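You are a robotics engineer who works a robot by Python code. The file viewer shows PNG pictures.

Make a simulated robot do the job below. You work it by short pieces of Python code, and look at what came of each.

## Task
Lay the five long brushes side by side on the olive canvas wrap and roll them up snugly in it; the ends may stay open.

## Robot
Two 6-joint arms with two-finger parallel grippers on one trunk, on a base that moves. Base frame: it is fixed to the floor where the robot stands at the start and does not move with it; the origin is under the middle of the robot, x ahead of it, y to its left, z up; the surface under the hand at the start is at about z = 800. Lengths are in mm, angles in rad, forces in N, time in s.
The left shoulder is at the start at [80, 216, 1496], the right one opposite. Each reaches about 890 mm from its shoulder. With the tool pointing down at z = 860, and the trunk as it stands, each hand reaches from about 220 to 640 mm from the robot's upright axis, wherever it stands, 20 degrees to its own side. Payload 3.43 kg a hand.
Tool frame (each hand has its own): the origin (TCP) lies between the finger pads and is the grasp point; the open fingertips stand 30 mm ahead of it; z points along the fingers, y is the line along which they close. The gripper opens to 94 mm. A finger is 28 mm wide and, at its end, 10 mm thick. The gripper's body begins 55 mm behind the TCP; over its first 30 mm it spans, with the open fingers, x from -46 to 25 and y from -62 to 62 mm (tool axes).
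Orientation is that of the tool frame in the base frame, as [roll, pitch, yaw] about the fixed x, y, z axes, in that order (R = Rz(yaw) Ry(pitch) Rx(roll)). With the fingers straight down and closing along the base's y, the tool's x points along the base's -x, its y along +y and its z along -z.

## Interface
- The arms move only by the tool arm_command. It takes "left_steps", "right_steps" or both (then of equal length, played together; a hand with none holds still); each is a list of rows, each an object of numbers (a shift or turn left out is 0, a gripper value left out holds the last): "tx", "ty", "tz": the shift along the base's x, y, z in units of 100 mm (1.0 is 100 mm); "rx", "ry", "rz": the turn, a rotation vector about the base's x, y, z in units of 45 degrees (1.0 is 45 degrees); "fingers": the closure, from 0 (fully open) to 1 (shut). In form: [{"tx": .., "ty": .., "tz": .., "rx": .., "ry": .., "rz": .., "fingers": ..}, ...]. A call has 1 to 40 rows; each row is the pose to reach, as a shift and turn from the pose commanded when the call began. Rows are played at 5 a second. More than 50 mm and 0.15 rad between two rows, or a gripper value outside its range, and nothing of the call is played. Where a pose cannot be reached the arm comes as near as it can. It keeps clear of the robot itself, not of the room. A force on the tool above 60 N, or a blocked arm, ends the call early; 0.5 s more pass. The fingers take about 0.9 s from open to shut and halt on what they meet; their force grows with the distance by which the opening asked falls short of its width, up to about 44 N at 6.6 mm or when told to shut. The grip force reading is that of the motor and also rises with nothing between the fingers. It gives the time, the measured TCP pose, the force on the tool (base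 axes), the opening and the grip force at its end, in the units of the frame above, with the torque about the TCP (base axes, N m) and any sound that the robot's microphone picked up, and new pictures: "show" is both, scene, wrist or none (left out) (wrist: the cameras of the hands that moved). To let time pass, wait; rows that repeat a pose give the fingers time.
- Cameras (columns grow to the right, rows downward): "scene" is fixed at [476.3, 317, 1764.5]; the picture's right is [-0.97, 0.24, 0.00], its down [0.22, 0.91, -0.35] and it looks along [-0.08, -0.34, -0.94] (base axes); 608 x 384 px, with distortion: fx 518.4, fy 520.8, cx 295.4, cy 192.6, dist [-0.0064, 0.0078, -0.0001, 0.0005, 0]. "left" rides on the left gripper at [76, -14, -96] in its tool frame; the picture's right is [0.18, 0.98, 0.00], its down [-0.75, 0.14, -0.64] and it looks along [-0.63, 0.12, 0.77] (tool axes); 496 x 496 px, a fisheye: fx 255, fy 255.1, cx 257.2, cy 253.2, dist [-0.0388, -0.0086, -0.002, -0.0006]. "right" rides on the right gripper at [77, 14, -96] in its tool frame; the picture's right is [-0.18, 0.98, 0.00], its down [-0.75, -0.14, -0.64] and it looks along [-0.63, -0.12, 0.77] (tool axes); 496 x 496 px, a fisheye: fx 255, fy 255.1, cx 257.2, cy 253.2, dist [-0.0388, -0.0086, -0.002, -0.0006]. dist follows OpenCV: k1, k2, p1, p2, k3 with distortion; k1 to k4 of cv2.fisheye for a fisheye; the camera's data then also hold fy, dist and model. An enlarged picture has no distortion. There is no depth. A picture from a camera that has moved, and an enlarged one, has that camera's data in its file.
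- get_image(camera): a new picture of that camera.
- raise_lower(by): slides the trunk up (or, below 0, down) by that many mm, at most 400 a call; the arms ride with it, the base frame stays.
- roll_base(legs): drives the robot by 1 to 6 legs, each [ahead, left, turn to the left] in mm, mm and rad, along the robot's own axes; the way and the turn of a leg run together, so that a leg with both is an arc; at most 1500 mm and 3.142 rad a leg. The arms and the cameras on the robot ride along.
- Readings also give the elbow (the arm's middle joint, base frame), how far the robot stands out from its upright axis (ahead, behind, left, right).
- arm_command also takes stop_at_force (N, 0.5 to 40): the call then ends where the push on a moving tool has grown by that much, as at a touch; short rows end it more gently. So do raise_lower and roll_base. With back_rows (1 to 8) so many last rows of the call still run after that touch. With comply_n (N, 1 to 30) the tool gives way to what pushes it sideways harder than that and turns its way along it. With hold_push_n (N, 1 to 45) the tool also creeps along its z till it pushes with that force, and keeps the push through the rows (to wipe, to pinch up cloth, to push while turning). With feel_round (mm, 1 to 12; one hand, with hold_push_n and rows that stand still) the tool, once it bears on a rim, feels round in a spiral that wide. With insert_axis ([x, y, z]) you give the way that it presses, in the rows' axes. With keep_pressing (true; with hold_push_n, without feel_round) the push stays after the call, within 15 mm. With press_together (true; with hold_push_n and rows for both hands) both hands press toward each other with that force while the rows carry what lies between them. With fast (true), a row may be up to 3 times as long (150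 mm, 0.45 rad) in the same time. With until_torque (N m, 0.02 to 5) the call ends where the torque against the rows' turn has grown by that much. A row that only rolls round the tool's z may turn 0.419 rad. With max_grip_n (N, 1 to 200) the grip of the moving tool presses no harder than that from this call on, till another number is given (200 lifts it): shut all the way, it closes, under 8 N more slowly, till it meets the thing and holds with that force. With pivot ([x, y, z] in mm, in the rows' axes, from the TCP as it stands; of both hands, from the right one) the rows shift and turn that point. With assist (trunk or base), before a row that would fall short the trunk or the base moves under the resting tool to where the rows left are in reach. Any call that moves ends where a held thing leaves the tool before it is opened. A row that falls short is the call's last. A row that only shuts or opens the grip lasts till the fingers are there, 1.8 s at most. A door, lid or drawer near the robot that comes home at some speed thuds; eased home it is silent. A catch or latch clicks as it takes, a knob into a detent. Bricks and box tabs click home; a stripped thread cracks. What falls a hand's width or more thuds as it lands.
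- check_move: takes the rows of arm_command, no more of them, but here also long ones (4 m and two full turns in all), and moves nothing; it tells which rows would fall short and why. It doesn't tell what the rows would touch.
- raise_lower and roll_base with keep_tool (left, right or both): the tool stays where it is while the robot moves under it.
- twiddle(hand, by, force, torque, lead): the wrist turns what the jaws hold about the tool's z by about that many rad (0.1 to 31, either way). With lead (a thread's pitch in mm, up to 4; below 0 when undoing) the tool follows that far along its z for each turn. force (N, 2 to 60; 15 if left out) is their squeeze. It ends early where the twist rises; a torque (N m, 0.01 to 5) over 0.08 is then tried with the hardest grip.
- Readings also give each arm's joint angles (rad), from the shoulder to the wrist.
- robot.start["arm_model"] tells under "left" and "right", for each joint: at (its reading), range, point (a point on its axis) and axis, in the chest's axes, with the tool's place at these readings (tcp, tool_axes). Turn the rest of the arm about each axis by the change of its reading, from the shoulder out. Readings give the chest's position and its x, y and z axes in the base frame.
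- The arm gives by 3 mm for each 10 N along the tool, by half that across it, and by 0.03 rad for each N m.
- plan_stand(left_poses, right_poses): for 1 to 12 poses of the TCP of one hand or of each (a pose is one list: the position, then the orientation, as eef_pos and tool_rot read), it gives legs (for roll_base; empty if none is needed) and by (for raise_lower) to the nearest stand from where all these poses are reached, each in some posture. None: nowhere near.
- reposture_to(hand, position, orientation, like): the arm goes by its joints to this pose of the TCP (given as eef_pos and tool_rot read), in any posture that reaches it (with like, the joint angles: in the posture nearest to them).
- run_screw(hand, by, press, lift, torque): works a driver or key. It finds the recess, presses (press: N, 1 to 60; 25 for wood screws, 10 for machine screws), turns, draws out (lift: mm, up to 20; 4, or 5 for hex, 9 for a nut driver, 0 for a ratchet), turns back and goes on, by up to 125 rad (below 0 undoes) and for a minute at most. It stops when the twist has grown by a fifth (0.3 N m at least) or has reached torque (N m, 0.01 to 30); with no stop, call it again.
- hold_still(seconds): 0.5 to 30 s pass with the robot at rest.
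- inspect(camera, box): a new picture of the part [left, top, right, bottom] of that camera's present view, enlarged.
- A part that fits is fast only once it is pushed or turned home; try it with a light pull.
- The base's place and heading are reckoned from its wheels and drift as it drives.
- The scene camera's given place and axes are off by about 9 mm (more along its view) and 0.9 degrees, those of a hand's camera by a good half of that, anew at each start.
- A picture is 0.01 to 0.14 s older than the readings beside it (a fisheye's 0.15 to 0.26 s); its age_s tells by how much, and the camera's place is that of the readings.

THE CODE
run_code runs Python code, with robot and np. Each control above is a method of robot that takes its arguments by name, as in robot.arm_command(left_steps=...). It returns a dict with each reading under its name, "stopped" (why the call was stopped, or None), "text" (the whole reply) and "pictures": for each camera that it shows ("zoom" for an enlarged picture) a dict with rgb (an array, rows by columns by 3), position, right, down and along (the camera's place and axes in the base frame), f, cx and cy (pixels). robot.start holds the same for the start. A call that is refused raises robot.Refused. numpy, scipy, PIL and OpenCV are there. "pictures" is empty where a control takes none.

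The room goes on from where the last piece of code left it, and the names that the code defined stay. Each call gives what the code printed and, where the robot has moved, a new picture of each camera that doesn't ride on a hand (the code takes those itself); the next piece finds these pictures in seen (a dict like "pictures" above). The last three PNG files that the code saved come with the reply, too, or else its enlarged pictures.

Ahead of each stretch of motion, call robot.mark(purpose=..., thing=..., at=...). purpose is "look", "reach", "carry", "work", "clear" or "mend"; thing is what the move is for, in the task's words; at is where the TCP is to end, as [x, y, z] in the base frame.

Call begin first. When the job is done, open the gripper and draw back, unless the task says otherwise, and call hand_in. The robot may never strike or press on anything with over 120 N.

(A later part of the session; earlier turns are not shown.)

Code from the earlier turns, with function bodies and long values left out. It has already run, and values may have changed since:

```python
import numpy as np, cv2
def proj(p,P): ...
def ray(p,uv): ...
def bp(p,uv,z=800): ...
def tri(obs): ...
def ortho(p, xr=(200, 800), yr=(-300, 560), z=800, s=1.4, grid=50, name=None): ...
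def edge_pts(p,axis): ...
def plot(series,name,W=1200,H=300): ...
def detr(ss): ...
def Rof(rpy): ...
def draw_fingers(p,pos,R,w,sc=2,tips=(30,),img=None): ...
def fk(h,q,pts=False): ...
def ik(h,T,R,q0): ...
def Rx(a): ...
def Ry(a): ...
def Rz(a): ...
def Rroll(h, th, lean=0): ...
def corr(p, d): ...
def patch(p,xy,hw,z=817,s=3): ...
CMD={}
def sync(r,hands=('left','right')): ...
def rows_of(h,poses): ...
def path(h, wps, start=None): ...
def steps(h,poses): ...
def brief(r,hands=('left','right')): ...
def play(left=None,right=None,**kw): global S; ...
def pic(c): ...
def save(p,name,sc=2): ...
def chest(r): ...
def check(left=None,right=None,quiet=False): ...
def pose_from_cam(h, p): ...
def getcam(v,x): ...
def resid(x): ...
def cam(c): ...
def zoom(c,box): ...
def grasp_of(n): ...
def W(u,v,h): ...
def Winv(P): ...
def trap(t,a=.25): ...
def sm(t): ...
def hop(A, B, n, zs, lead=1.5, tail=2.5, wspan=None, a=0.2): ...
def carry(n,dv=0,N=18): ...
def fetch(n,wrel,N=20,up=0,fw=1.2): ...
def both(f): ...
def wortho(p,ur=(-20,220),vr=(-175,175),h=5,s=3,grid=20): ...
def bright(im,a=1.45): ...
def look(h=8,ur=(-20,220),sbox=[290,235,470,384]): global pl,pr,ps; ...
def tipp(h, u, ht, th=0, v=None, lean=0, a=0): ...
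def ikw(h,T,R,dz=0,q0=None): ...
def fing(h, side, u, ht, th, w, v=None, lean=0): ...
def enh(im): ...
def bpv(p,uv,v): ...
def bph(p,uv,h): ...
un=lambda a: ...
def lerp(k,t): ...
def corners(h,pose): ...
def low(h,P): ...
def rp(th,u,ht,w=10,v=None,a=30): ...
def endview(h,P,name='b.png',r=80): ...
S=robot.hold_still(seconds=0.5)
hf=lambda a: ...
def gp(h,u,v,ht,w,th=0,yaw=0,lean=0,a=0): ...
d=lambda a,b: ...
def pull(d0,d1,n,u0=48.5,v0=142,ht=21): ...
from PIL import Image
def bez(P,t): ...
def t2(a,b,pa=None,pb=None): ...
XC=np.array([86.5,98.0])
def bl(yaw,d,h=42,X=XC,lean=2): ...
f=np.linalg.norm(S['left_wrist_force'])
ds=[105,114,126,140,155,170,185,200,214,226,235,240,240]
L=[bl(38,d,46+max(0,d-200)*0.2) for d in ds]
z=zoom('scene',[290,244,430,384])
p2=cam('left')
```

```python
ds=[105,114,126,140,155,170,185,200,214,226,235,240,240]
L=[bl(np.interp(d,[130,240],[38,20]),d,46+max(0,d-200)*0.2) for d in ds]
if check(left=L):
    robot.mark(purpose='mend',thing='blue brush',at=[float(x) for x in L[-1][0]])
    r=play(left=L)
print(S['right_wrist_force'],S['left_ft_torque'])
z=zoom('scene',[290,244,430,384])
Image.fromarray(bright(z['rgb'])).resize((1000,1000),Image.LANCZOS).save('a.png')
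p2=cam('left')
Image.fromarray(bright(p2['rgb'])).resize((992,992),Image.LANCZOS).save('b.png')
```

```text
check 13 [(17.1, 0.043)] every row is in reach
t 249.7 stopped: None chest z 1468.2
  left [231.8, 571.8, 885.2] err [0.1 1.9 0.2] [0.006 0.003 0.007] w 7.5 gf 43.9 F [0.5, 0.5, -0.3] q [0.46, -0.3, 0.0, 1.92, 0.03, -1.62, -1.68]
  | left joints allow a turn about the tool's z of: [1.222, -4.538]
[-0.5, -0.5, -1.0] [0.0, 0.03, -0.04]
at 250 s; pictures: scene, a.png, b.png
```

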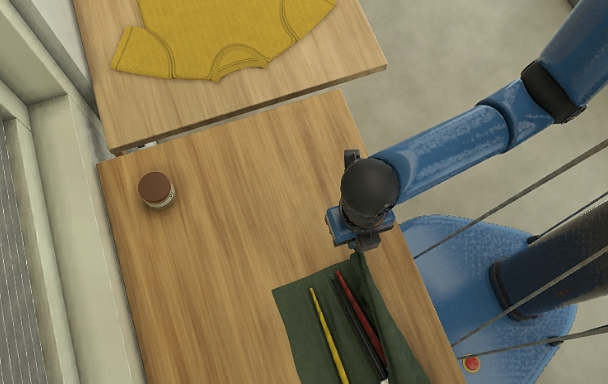

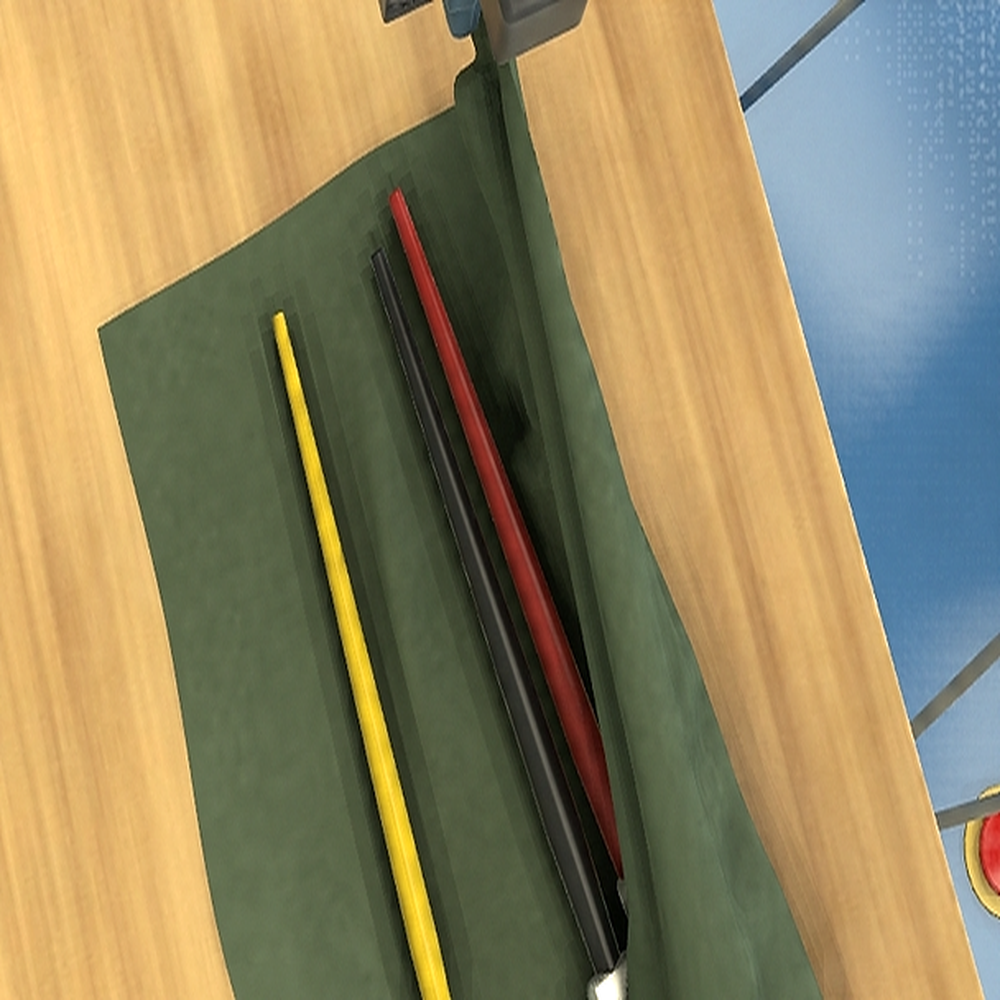

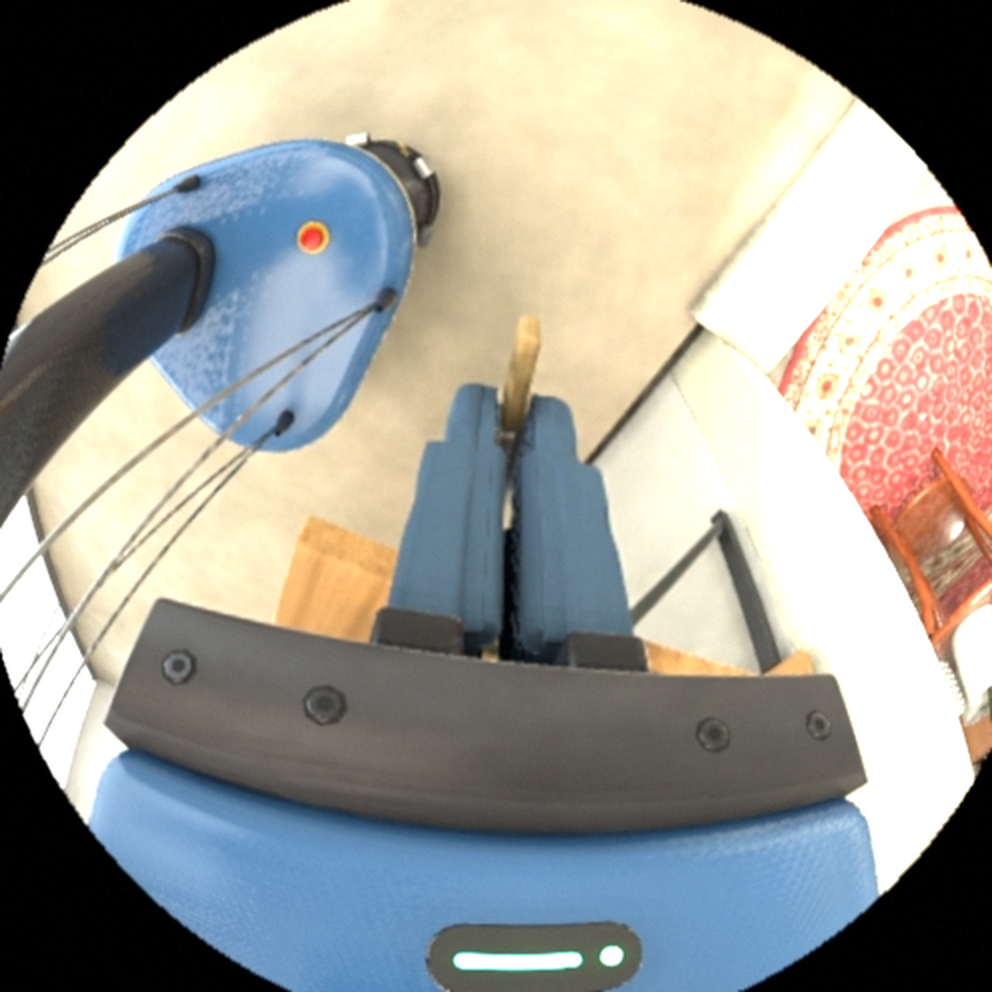

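```python
T0=Winv(CMD['left'][0]); 
y=np.radians(20); u0,v0=XC[0]-240*np.sin(y),XC[1]+240*np.cos(y)
ctrl=[(u0,v0,54,20),(u0+10,v0,120,16),(120,290,125,5),(140,170,105,3),(139,130,62,3)]
rows=[];n=13
for i in range(1,n+1):
    t=i/n; s=0.5*t+0.5*(3*t*t-2*t**3)
    u,v,h,y=bez(ctrl,s)
    rows.append(gp('left',u,v,h,0,yaw=y,lean=2+2*s))
rows.append(rows[-1])
if check(left=rows):
    robot.mark(purpose='mend',thing='blue brush',at=[float(x) for x in rows[-1][0]])
    r=play(left=rows)
z=zoom('scene',[290,244,430,384])
Image.fromarray(bright(z['rgb'])).resize((1000,1000),Image.LANCZOS).save('a.png')
p1=cam('left')
Image.fromarray(bright(p1['rgb'],1.2)).resize((992,992),Image.LANCZOS).save('b.png')
Image.fromarray(wortho(p1,ur=(-40,280),vr=(-40,220),h=8,s=3,grid=20)).save('c.png')
zw1=zoom('left',[70,100,230,300])
```

```text
check 14 [(30.7, 0.042)] every row is in reach
t 253.1 stopped: None chest z 1468.2
  left [379.6, 390.1, 893.2] err [-1.   2.   0.3] [0.007 0.001 0.004] w 7.5 gf 44.0 F [0.0, 0.4, -0.1] q [-0.2, 0.02, 0.0, 1.63, 0.06, -1.64, -1.3]
  | left joints allow a turn about the tool's z of: [1.571, -4.189]
at 253 s; pictures: scene, a.png, b.png, c.png
```

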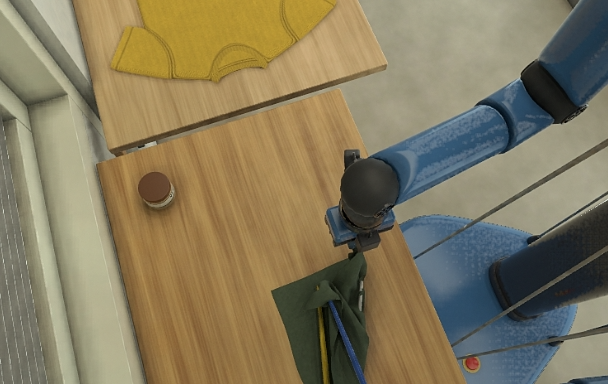

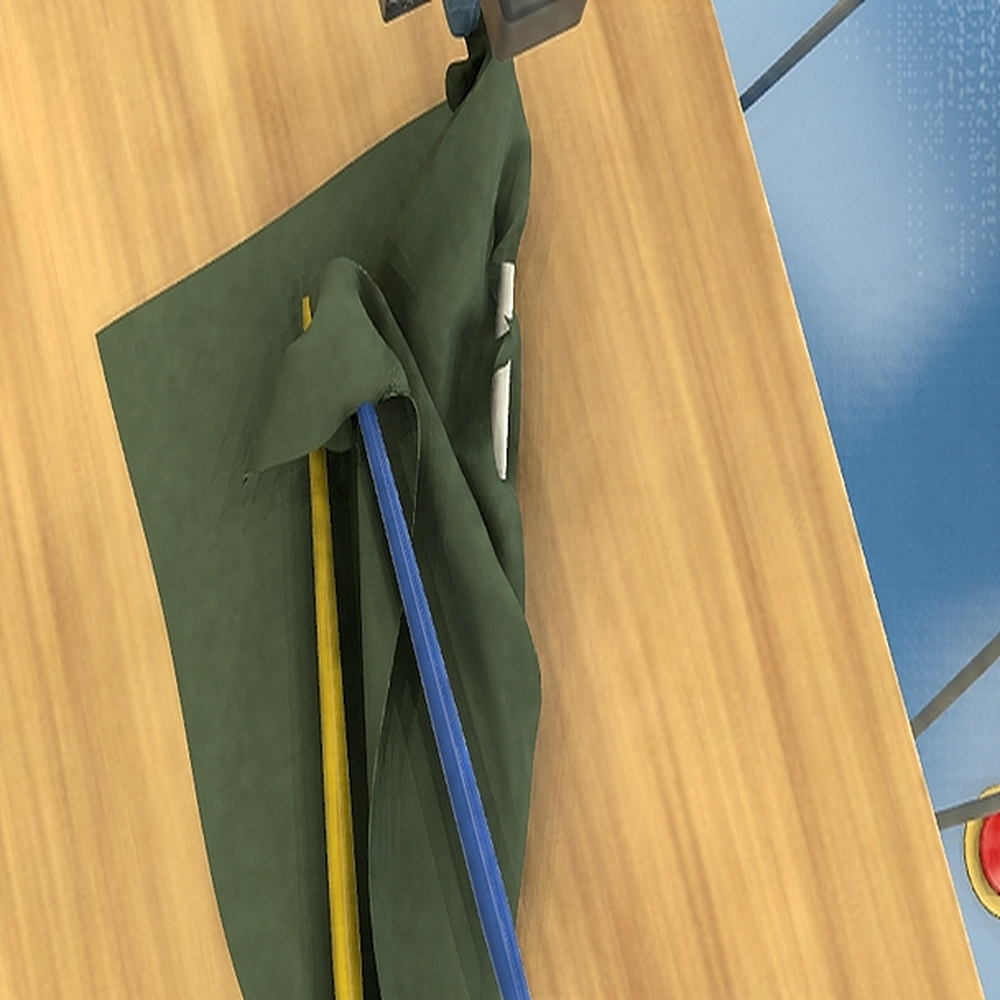

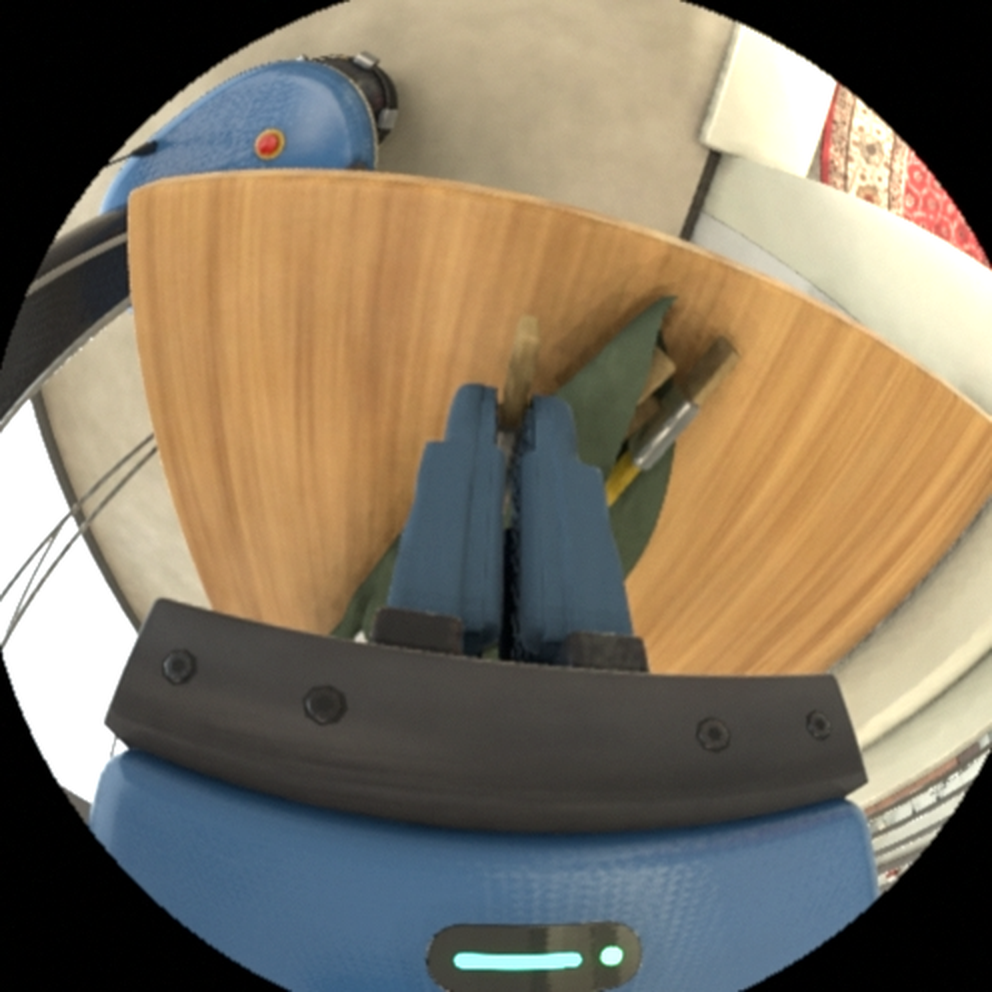

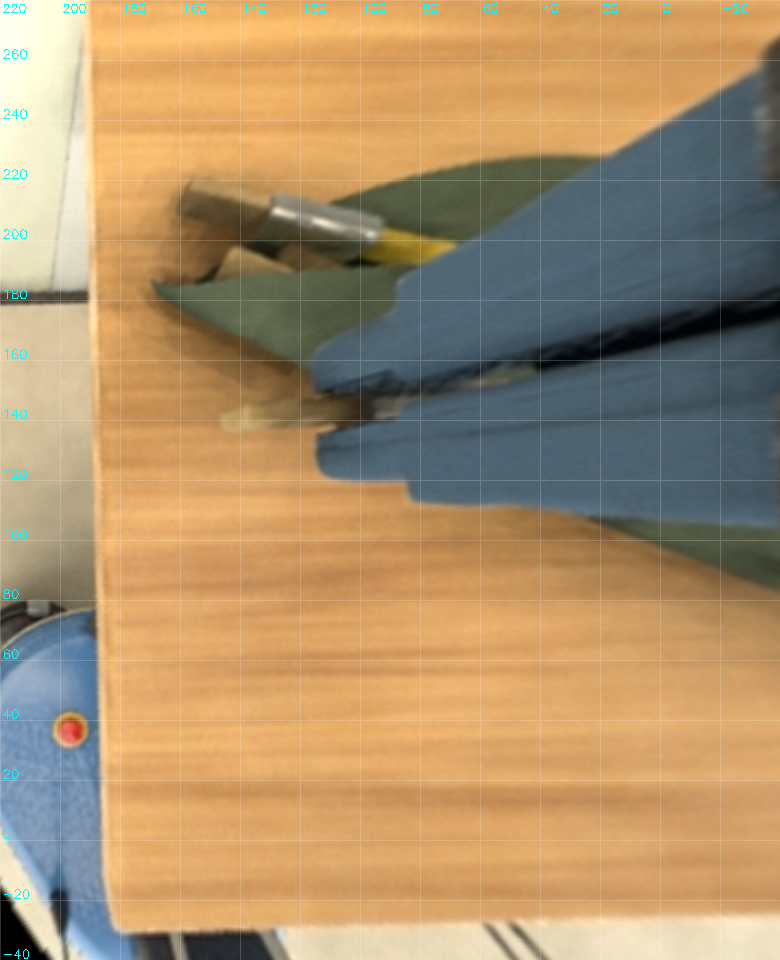

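```python
LB=228
def tipb(tu,tv,th_,yaw,lean=4):
    y=np.radians(yaw)
    return gp('left',tu-LB*np.sin(y),tv+LB*np.cos(y),th_,0,yaw=yaw,lean=lean)
t0=(139+LB*np.sin(np.radians(3)),130-LB*np.cos(np.radians(3)),62,3)
print(t0)
ctrl=[t0,(135,-50,125,3),(70,40,135,0),(10,85,90,-6),(-15,100,62,-9)]
ctr=[(82,-141,92.3),(75,-138,105),(30,-135,95),(-12,-135,62)]
L=[];R=[];n=16
for i in range(1,n+1):
    t=i/n; s=0.4*t+0.6*(3*t*t-2*t**3)
    a=bez(ctrl,s); b=bez(ctr,s)
    L.append(tipb(*a)); R.append(gp('right',b[0],b[1],b[2],0,lean=2))
    print(np.round(a),np.round(b),round(np.linalg.norm(a[:3]-b)))
L.append(L[-1]);R.append(R[-1])
if check(left=L,right=R):
    robot.mark(purpose='mend',thing='olive canvas wrap',at=[float(x) for x in L[-1][0]])
    r=play(left=L,right=R)
z=zoom('scene',[290,234,480,384])
Image.fromarray(bright(z['rgb'])).resize((1216,960),Image.LANCZOS).save('a.png')
p1=cam('left')
Image.fromarray(bright(p1['rgb'],1.2)).resize((992,992),Image.LANCZOS).save('b.png')
```

```text
(np.float64(150.9325980233912), np.float64(-97.68753392404284), 62, 3)
[149. -91.  70.   3.] [  81. -141.   93.] 87
[145. -82.  79.   3.] [  80. -140.   95.] 89
[138. -69.  89.   3.] [  77. -140.   96.] 93
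[129. -54.  99.   2.] [  74. -139.   97.] 102
[117. -36. 107.   2.] [  69. -139.   98.] 114
[103. -16. 112.   1.] [  63. -138.   97.] 129
[ 88.   4. 113.   0.] [  56. -137.   96.] 146
[ 71.  24. 112.  -1.] [  48. -137.   94.] 163
[ 54.  42. 108.  -2.] [  39. -136.   91.] 180
[ 38.  58. 102.  -4.] [  30. -136.   88.] 194
[24. 71. 94. -5.] [  21. -136.   83.] 207
[11. 81. 86. -6.] [  12. -135.   79.] 217
[ 1. 89. 78. -7.] [   4. -135.   74.] 224
[-6. 94. 71. -8.] [  -2. -135.   69.] 229
[-12.  98.  66.  -9.] [  -8. -135.   65.] 233
[-15. 100.  62.  -9.] [ -12. -135.   62.] 235
check 17 [(23.5, 0.023), (10.1, 0.0)] every row is in reach
t 256.7 stopped: None chest z 1468.2
  left [248.2, 575.8, 892.1] err [-0.2  1.9 -0.8] [ 0.005 -0.002  0.006] w 7.5 gf 43.7 F [0.9, 0.2, -0.7] q [0.46, -0.23, 0.0, 1.89, 0.05, -1.69, -2.18]
  right [249.6, 112.5, 893.9] err [-0.6  3.1  0.9] [ 0.005 -0.002 -0.003] w 1.8 gf 44.3 F [0.4, 0.0, -0.1] q [-0.32, -0.38, 0.0, 2.0, 0.04, -1.61, -1.25]
  | left joints allow a turn about the tool's z of: [0.698, -5.061]
  | right joints allow a turn about the tool's z of: [4.189, -1.745]
at 257 s; pictures: scene, a.png, b.png
```

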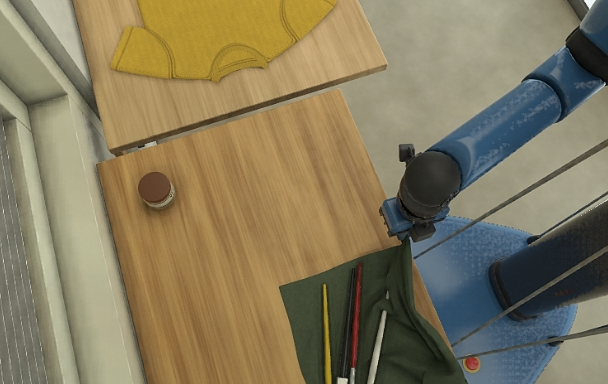

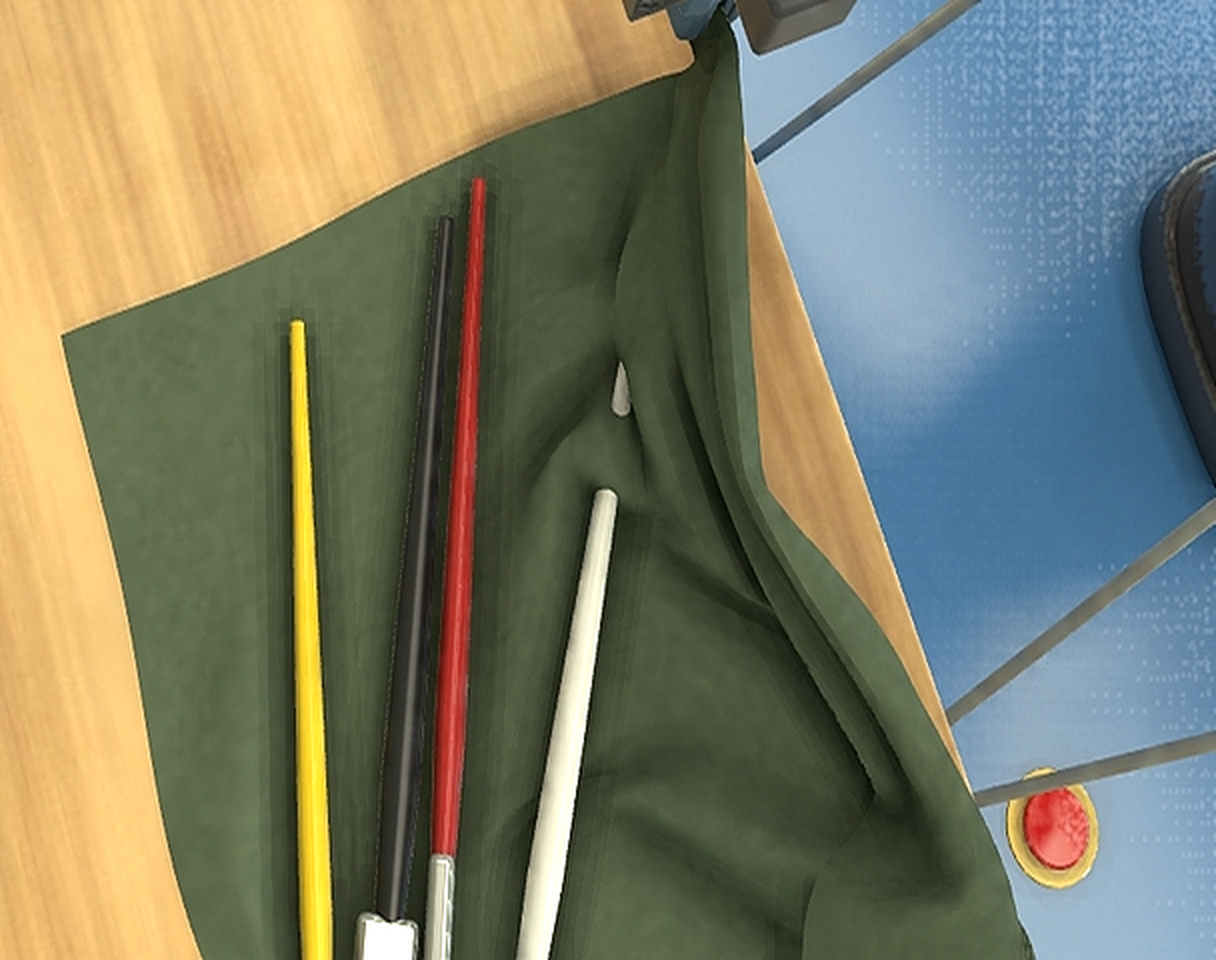

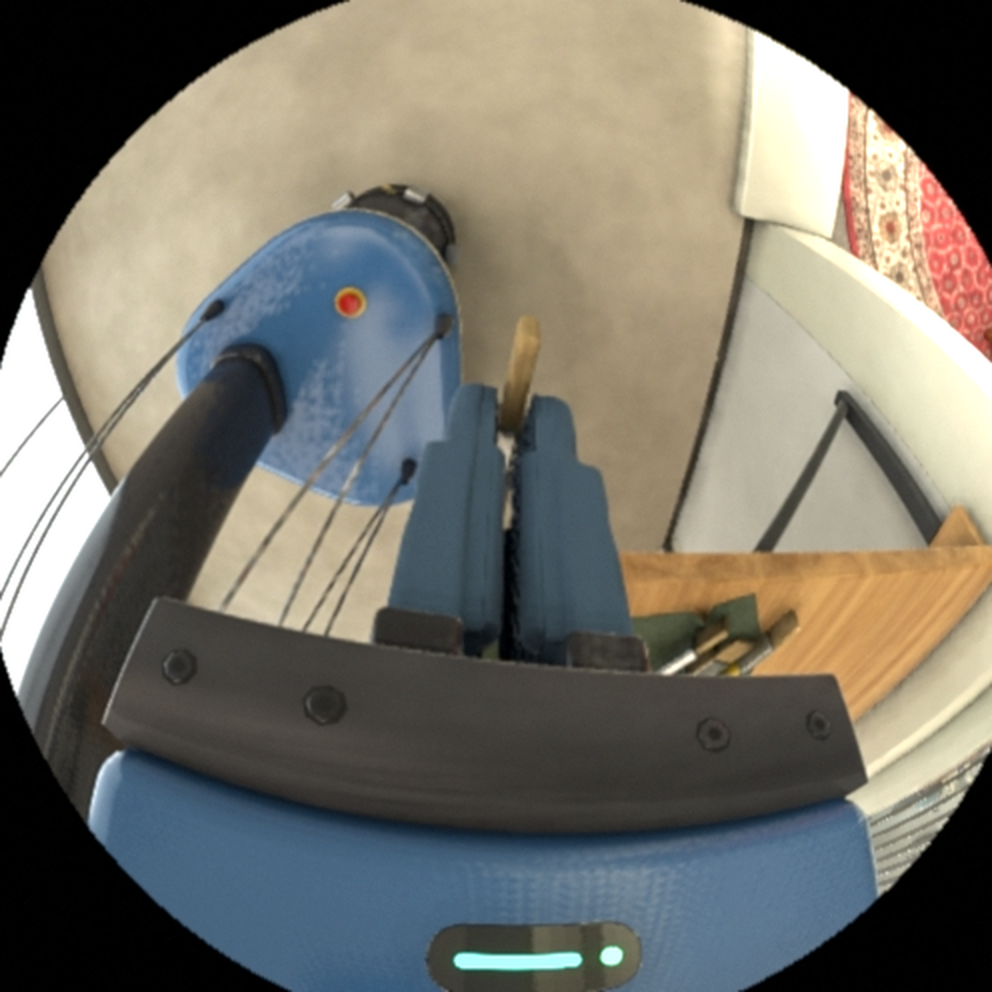

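```python
ctrl=[(-15,100,62,-9),(-32,125,58,-9),(-36,170,58,-9),(-28,225,66,-9)]
L=[];n=12
for i in range(1,n+1):
    t=i/n; s=0.6*t+0.4*(3*t*t-2*t**3)
    L.append(tipb(*bez(ctrl,s)))
L.append(L[-1])
if check(left=L[:6]) and check(left=L):
    robot.mark(purpose='mend',thing='blue brush',at=[float(x) for x in L[-1][0]])
    r=play(left=L[:6])
    print(S['right_wrist_force'])
    if np.linalg.norm(S['left_wrist_force'])<8:
        r=play(left=L[6:])
print(S['right_wrist_force'])
z=zoom('scene',[290,234,480,384])
Image.fromarray(bright(z['rgb'])).resize((1216,960),Image.LANCZOS).save('a.png')
p1=cam('left')
Image.fromarray(bright(p1['rgb'],1.2)).resize((992,992),Image.LANCZOS).save('b.png')
p3=cam('right')
Image.fromarray(bright(p3['rgb'],1.2)).resize((992,992),Image.LANCZOS).save('c.png')
```

```text
check 6 [(12.3, 0.0)] every row is in reach
check 13 [(13.6, 0.0)] every row is in reach
t 258.4 stopped: None chest z 1468.2
  left [226.6, 624.8, 890.9] err [-2.1  1.   0.5] [ 0.005 -0.002  0.006] w 7.5 gf 44.0 F [-0.1, -0.7, -0.5] q [0.65, -0.2, 0.0, 1.85, 0.05, -1.7, -2.37]
  | left joints allow a turn about the tool's z of: [0.524, -5.236]
[-0.7, -0.5, 0.4]
t 260.0 stopped: None chest z 1468.2
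  left [225.4, 700.7, 898.6] err [-0.7  3.1  1.7] [ 0.004 -0.002  0.006] w 7.5 gf 44.1 F [-0.1, 1.2, -0.5] q [0.82, -0.05, 0.0, 1.73, 0.04, -1.73, -2.54]
  | left joints allow a turn about the tool's z of: [0.349, -5.411]
[0.6, -0.2, 0.5]
at 260 s; pictures: scene, a.png, b.png, c.png
```

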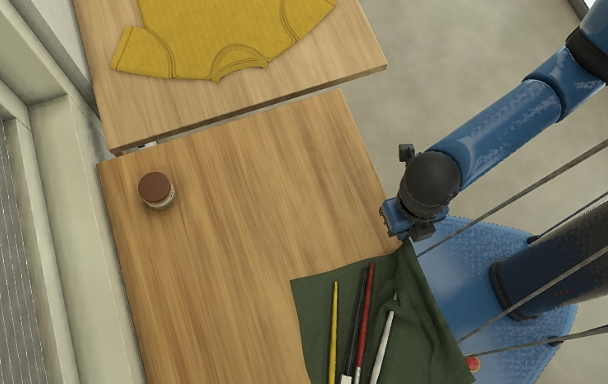

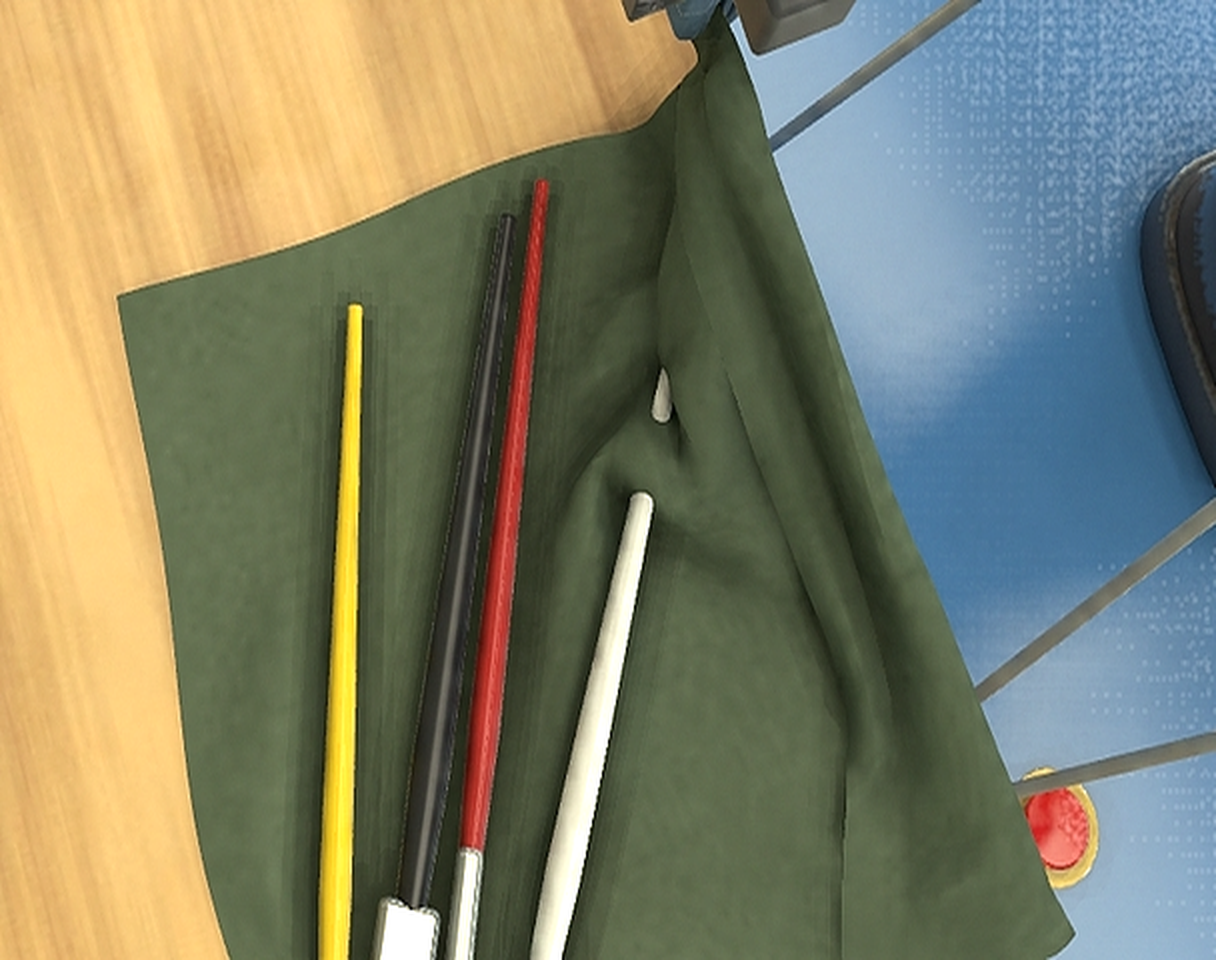

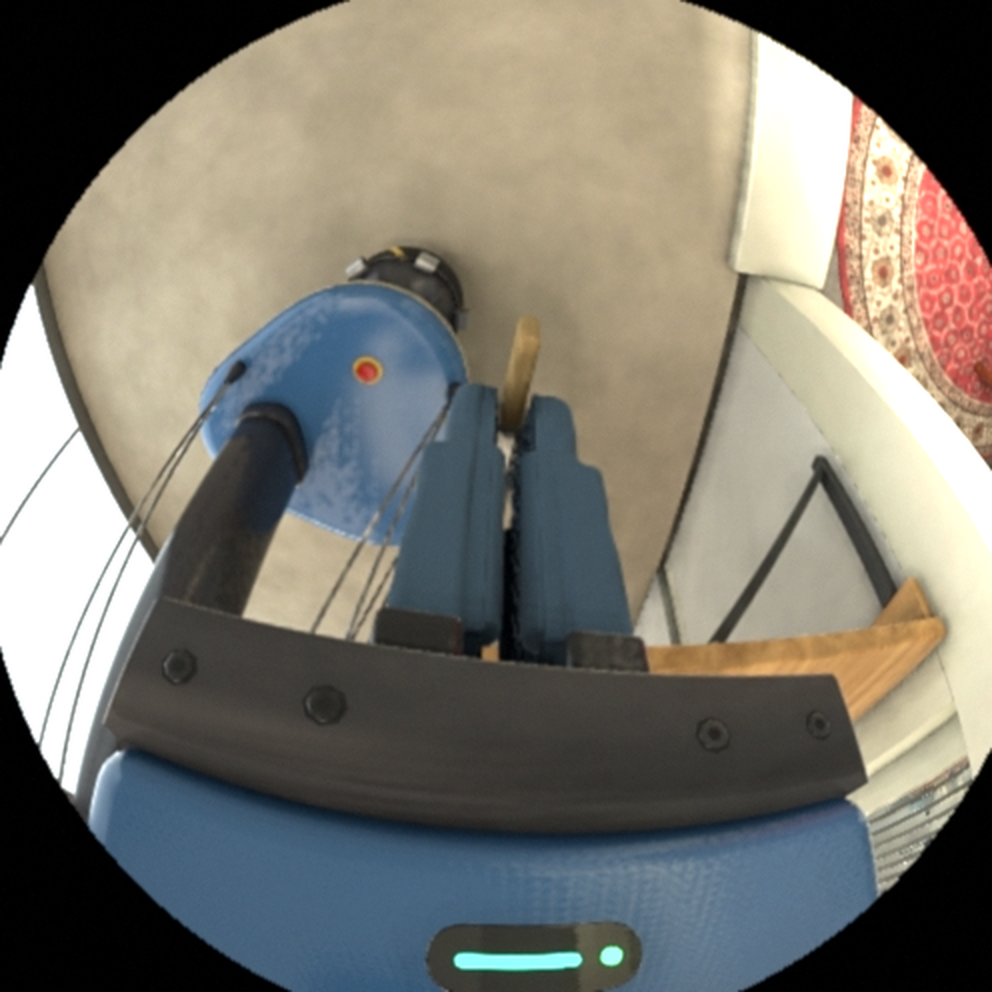

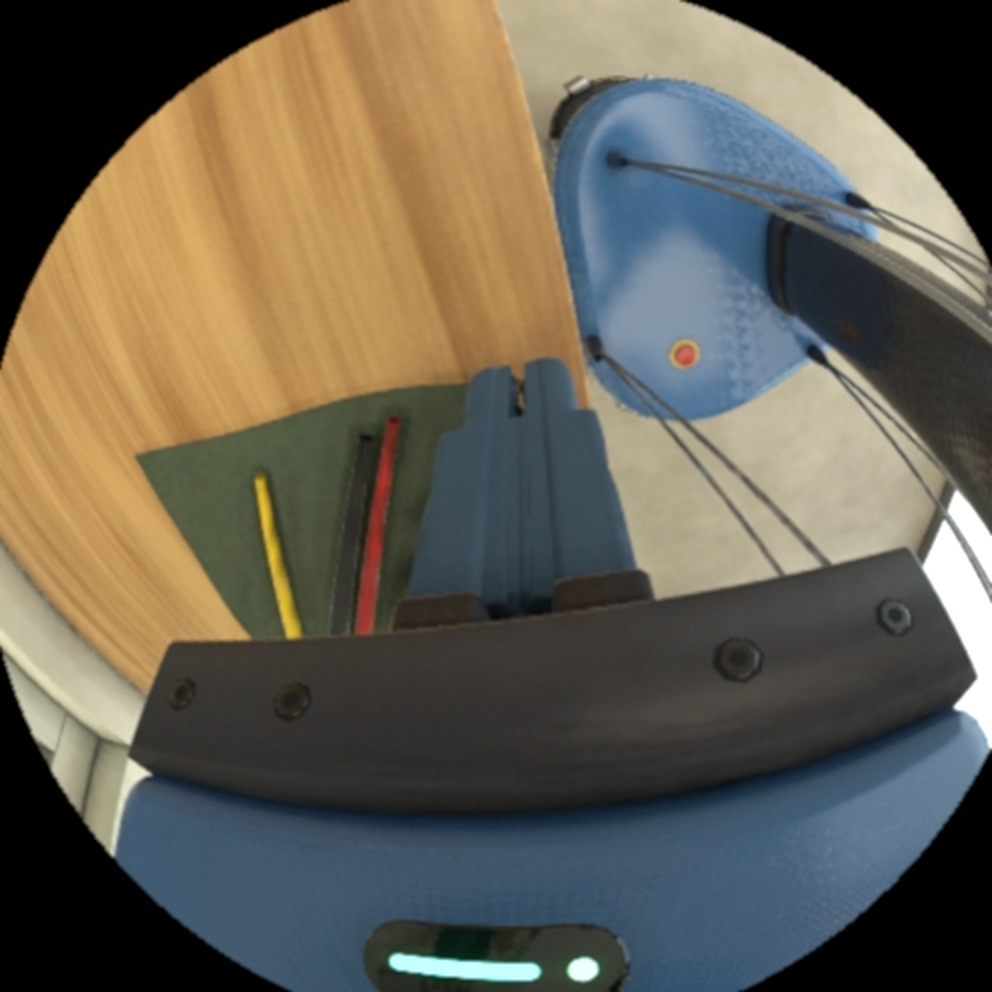

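```python
y=np.radians(-9); u0,v0=-28-LB*np.sin(y),225+LB*np.cos(y)
ctrl=[(u0,v0,66,-9),(u0+15,v0-20,135,-10),(80,300,135,-16),(95,185,100,-18)]
rows=[];n=11
for i in range(1,n+1):
    t=i/n; s=0.5*t+0.5*(3*t*t-2*t**3)
    u,v,h,y=bez(ctrl,s)
    rows.append(gp('left',u,v,h,0,yaw=y,lean=4))
rows.append(rows[-1])
if check(left=rows):
    robot.mark(purpose='mend',thing='blue brush',at=[float(x) for x in rows[-1][0]])
    r=play(left=rows)
z=zoom('scene',[280,224,490,384])
Image.fromarray(wortho(z,ur=(-80,260),vr=(-175,175),h=6,s=3,grid=20)).save('a.png')
p1=cam('left')
Image.fromarray(bright(p1['rgb'],1.2)).resize((992,992),Image.LANCZOS).save('b.png')
Image.fromarray(wortho(p1,ur=(-80,260),vr=(-40,220),h=6,s=3,grid=20)).save('c.png')
```

```text
check 12 [(37.8, 0.022)] every row is in reach
t 262.6 stopped: None chest z 1468.2
  left [334.4, 440.7, 930.1] err [ 1.   1.1 -0.8] [0.003 0.001 0.006] w 7.5 gf 44.6 F [-0.3, -0.6, -0.2] q [-0.06, -0.09, 0.0, 1.87, 0.06, -1.8, -1.8]
  | left joints allow a turn about the tool's z of: [1.047, -4.712]
at 263 s; pictures: scene, a.png, b.png, c.png
```

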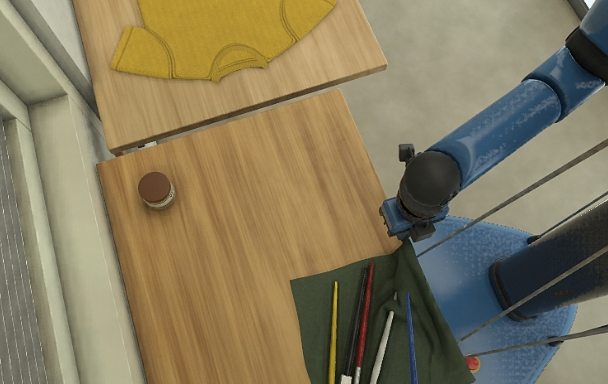

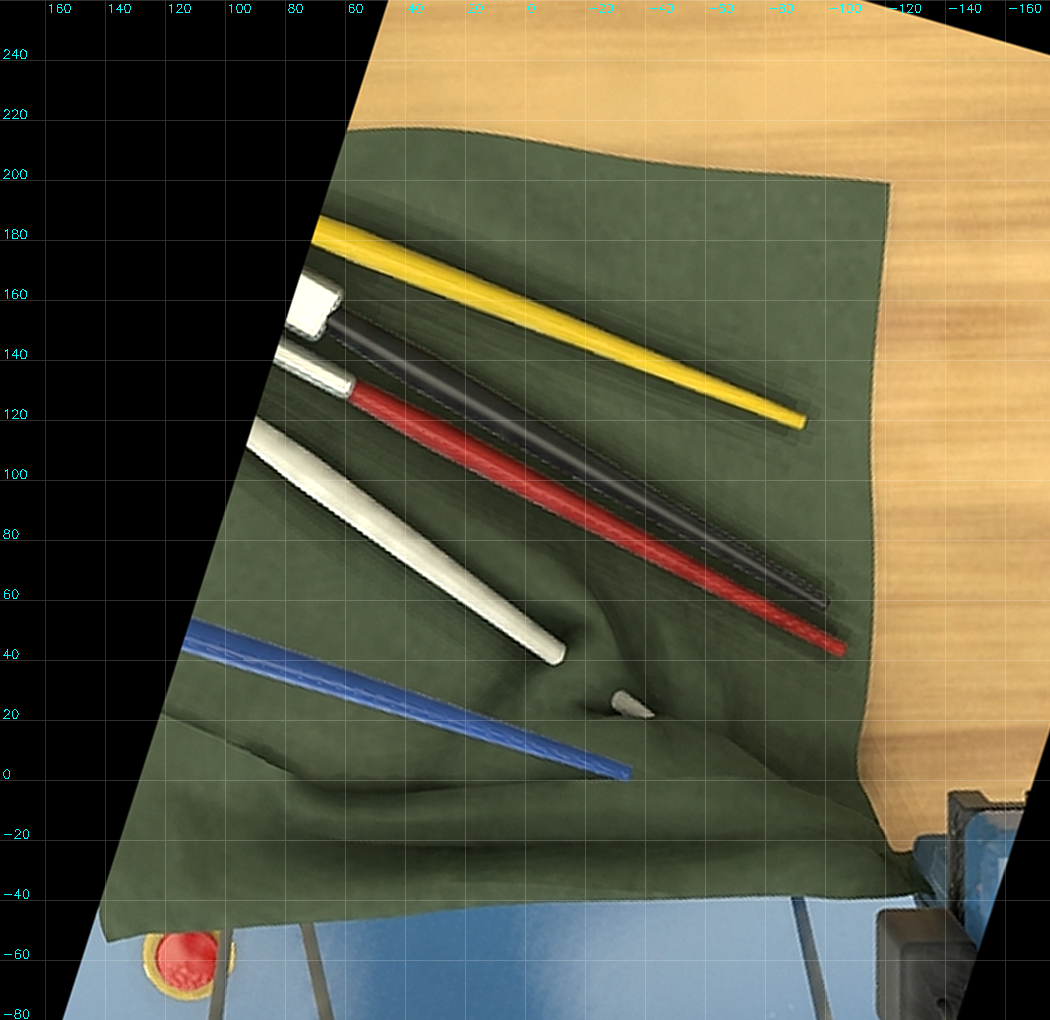

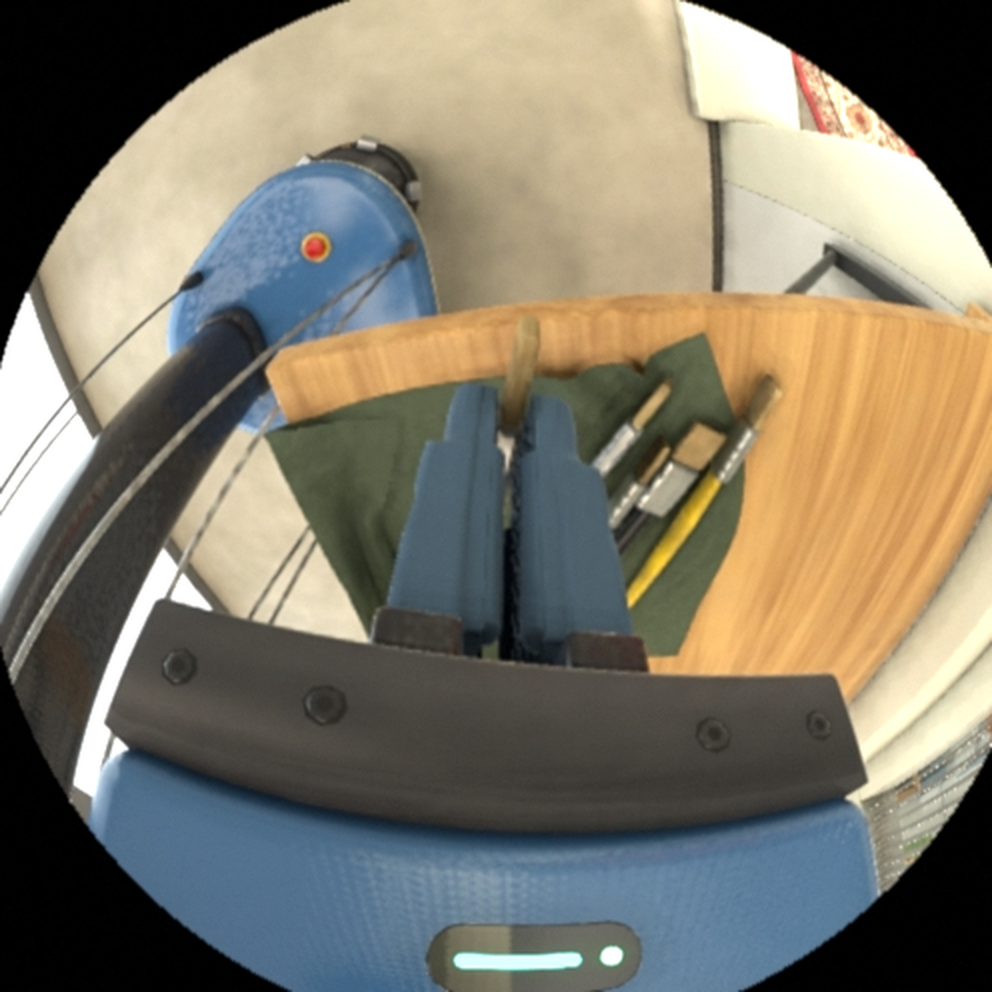

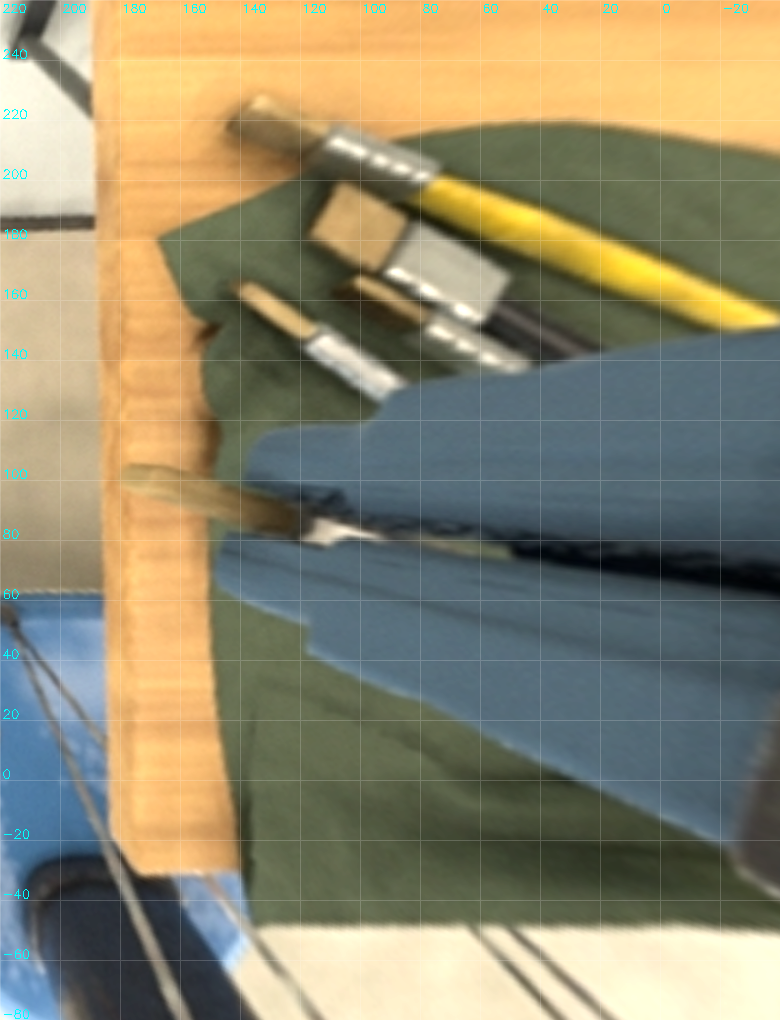

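```python
ctrl=[(95,185,100,-18),(170,150,115,-10),(258,112,75,-3),(258,112,7.5,-3)]
rows=[];n=10
for i in range(1,n+1):
    t=i/n; s=0.25*t+0.75*(3*t*t-2*t**3)
    u,v,h,y=bez(ctrl,s)
    rows.append(gp('left',u,v,h,0,yaw=y,lean=4))
rows+=[gp('left',258,112,7.5,26,yaw=-3,lean=4)]*2
ctrl=[(258,112,7.5,-3),(258,112,70,-3),(170,112,95,-28),(126,98,58,-36)]
n=7
for i in range(1,n+1):
    t=i/n; s=0.4*t+0.6*(3*t*t-2*t**3)
    u,v,h,y=bez(ctrl,s)
    rows.append(gp('left',u,v,h,26,yaw=y,lean=4-2*s))
rows.append(rows[-1])
if check(left=rows):
    robot.mark(purpose='mend',thing='blue brush',at=[float(x) for x in rows[9][0]])
    r=play(left=rows[:12])
    robot.mark(purpose='mend',thing='white brush',at=[float(x) for x in rows[-1][0]])
    r=play(left=rows[12:])
z=zoom('scene',[260,224,470,384])
Image.fromarray(wortho(z,ur=(-60,290),vr=(-175,175),h=6,s=3,grid=20)).save('a.png')
p2=cam('left')
Image.fromarray(bright(p2['rgb'],1.2)).resize((992,992),Image.LANCZOS).save('b.png')
Image.fromarray(wortho(p2,ur=(-20,280),vr=(-40,220),h=10,s=3,grid=20)).save('c.png')
```

```text
check 20 [(32.0, 0.139)] every row is in reach
t 265.5 stopped: None chest z 1468.2
  left [502.0, 381.5, 837.9] err [ 1.2  2.4 -0.5] [ 0.005 -0.003 -0.001] w 26.5 gf 0.0 F [-0.1, -0.1, -0.1] q [-0.19, 0.44, 0.0, 0.88, 0.07, -1.31, -1.45]
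  | left joints allow a turn about the tool's z of: [1.571, -4.363]
t 267.4 stopped: None chest z 1468.2
  left [369.0, 354.9, 889.2] err [-1.8  0.8  0.2] [ 0.003 -0.006 -0.   ] w 26.5 gf 0.0 F [0.5, -0.1, -0.3] q [-0.32, 0.03, 0.0, 1.61, 0.03, -1.65, -1.88]
  | left joints allow a turn about the tool's z of: [1.047, -4.887]
at 267 s; pictures: scene, a.png, b.png, c.png
```

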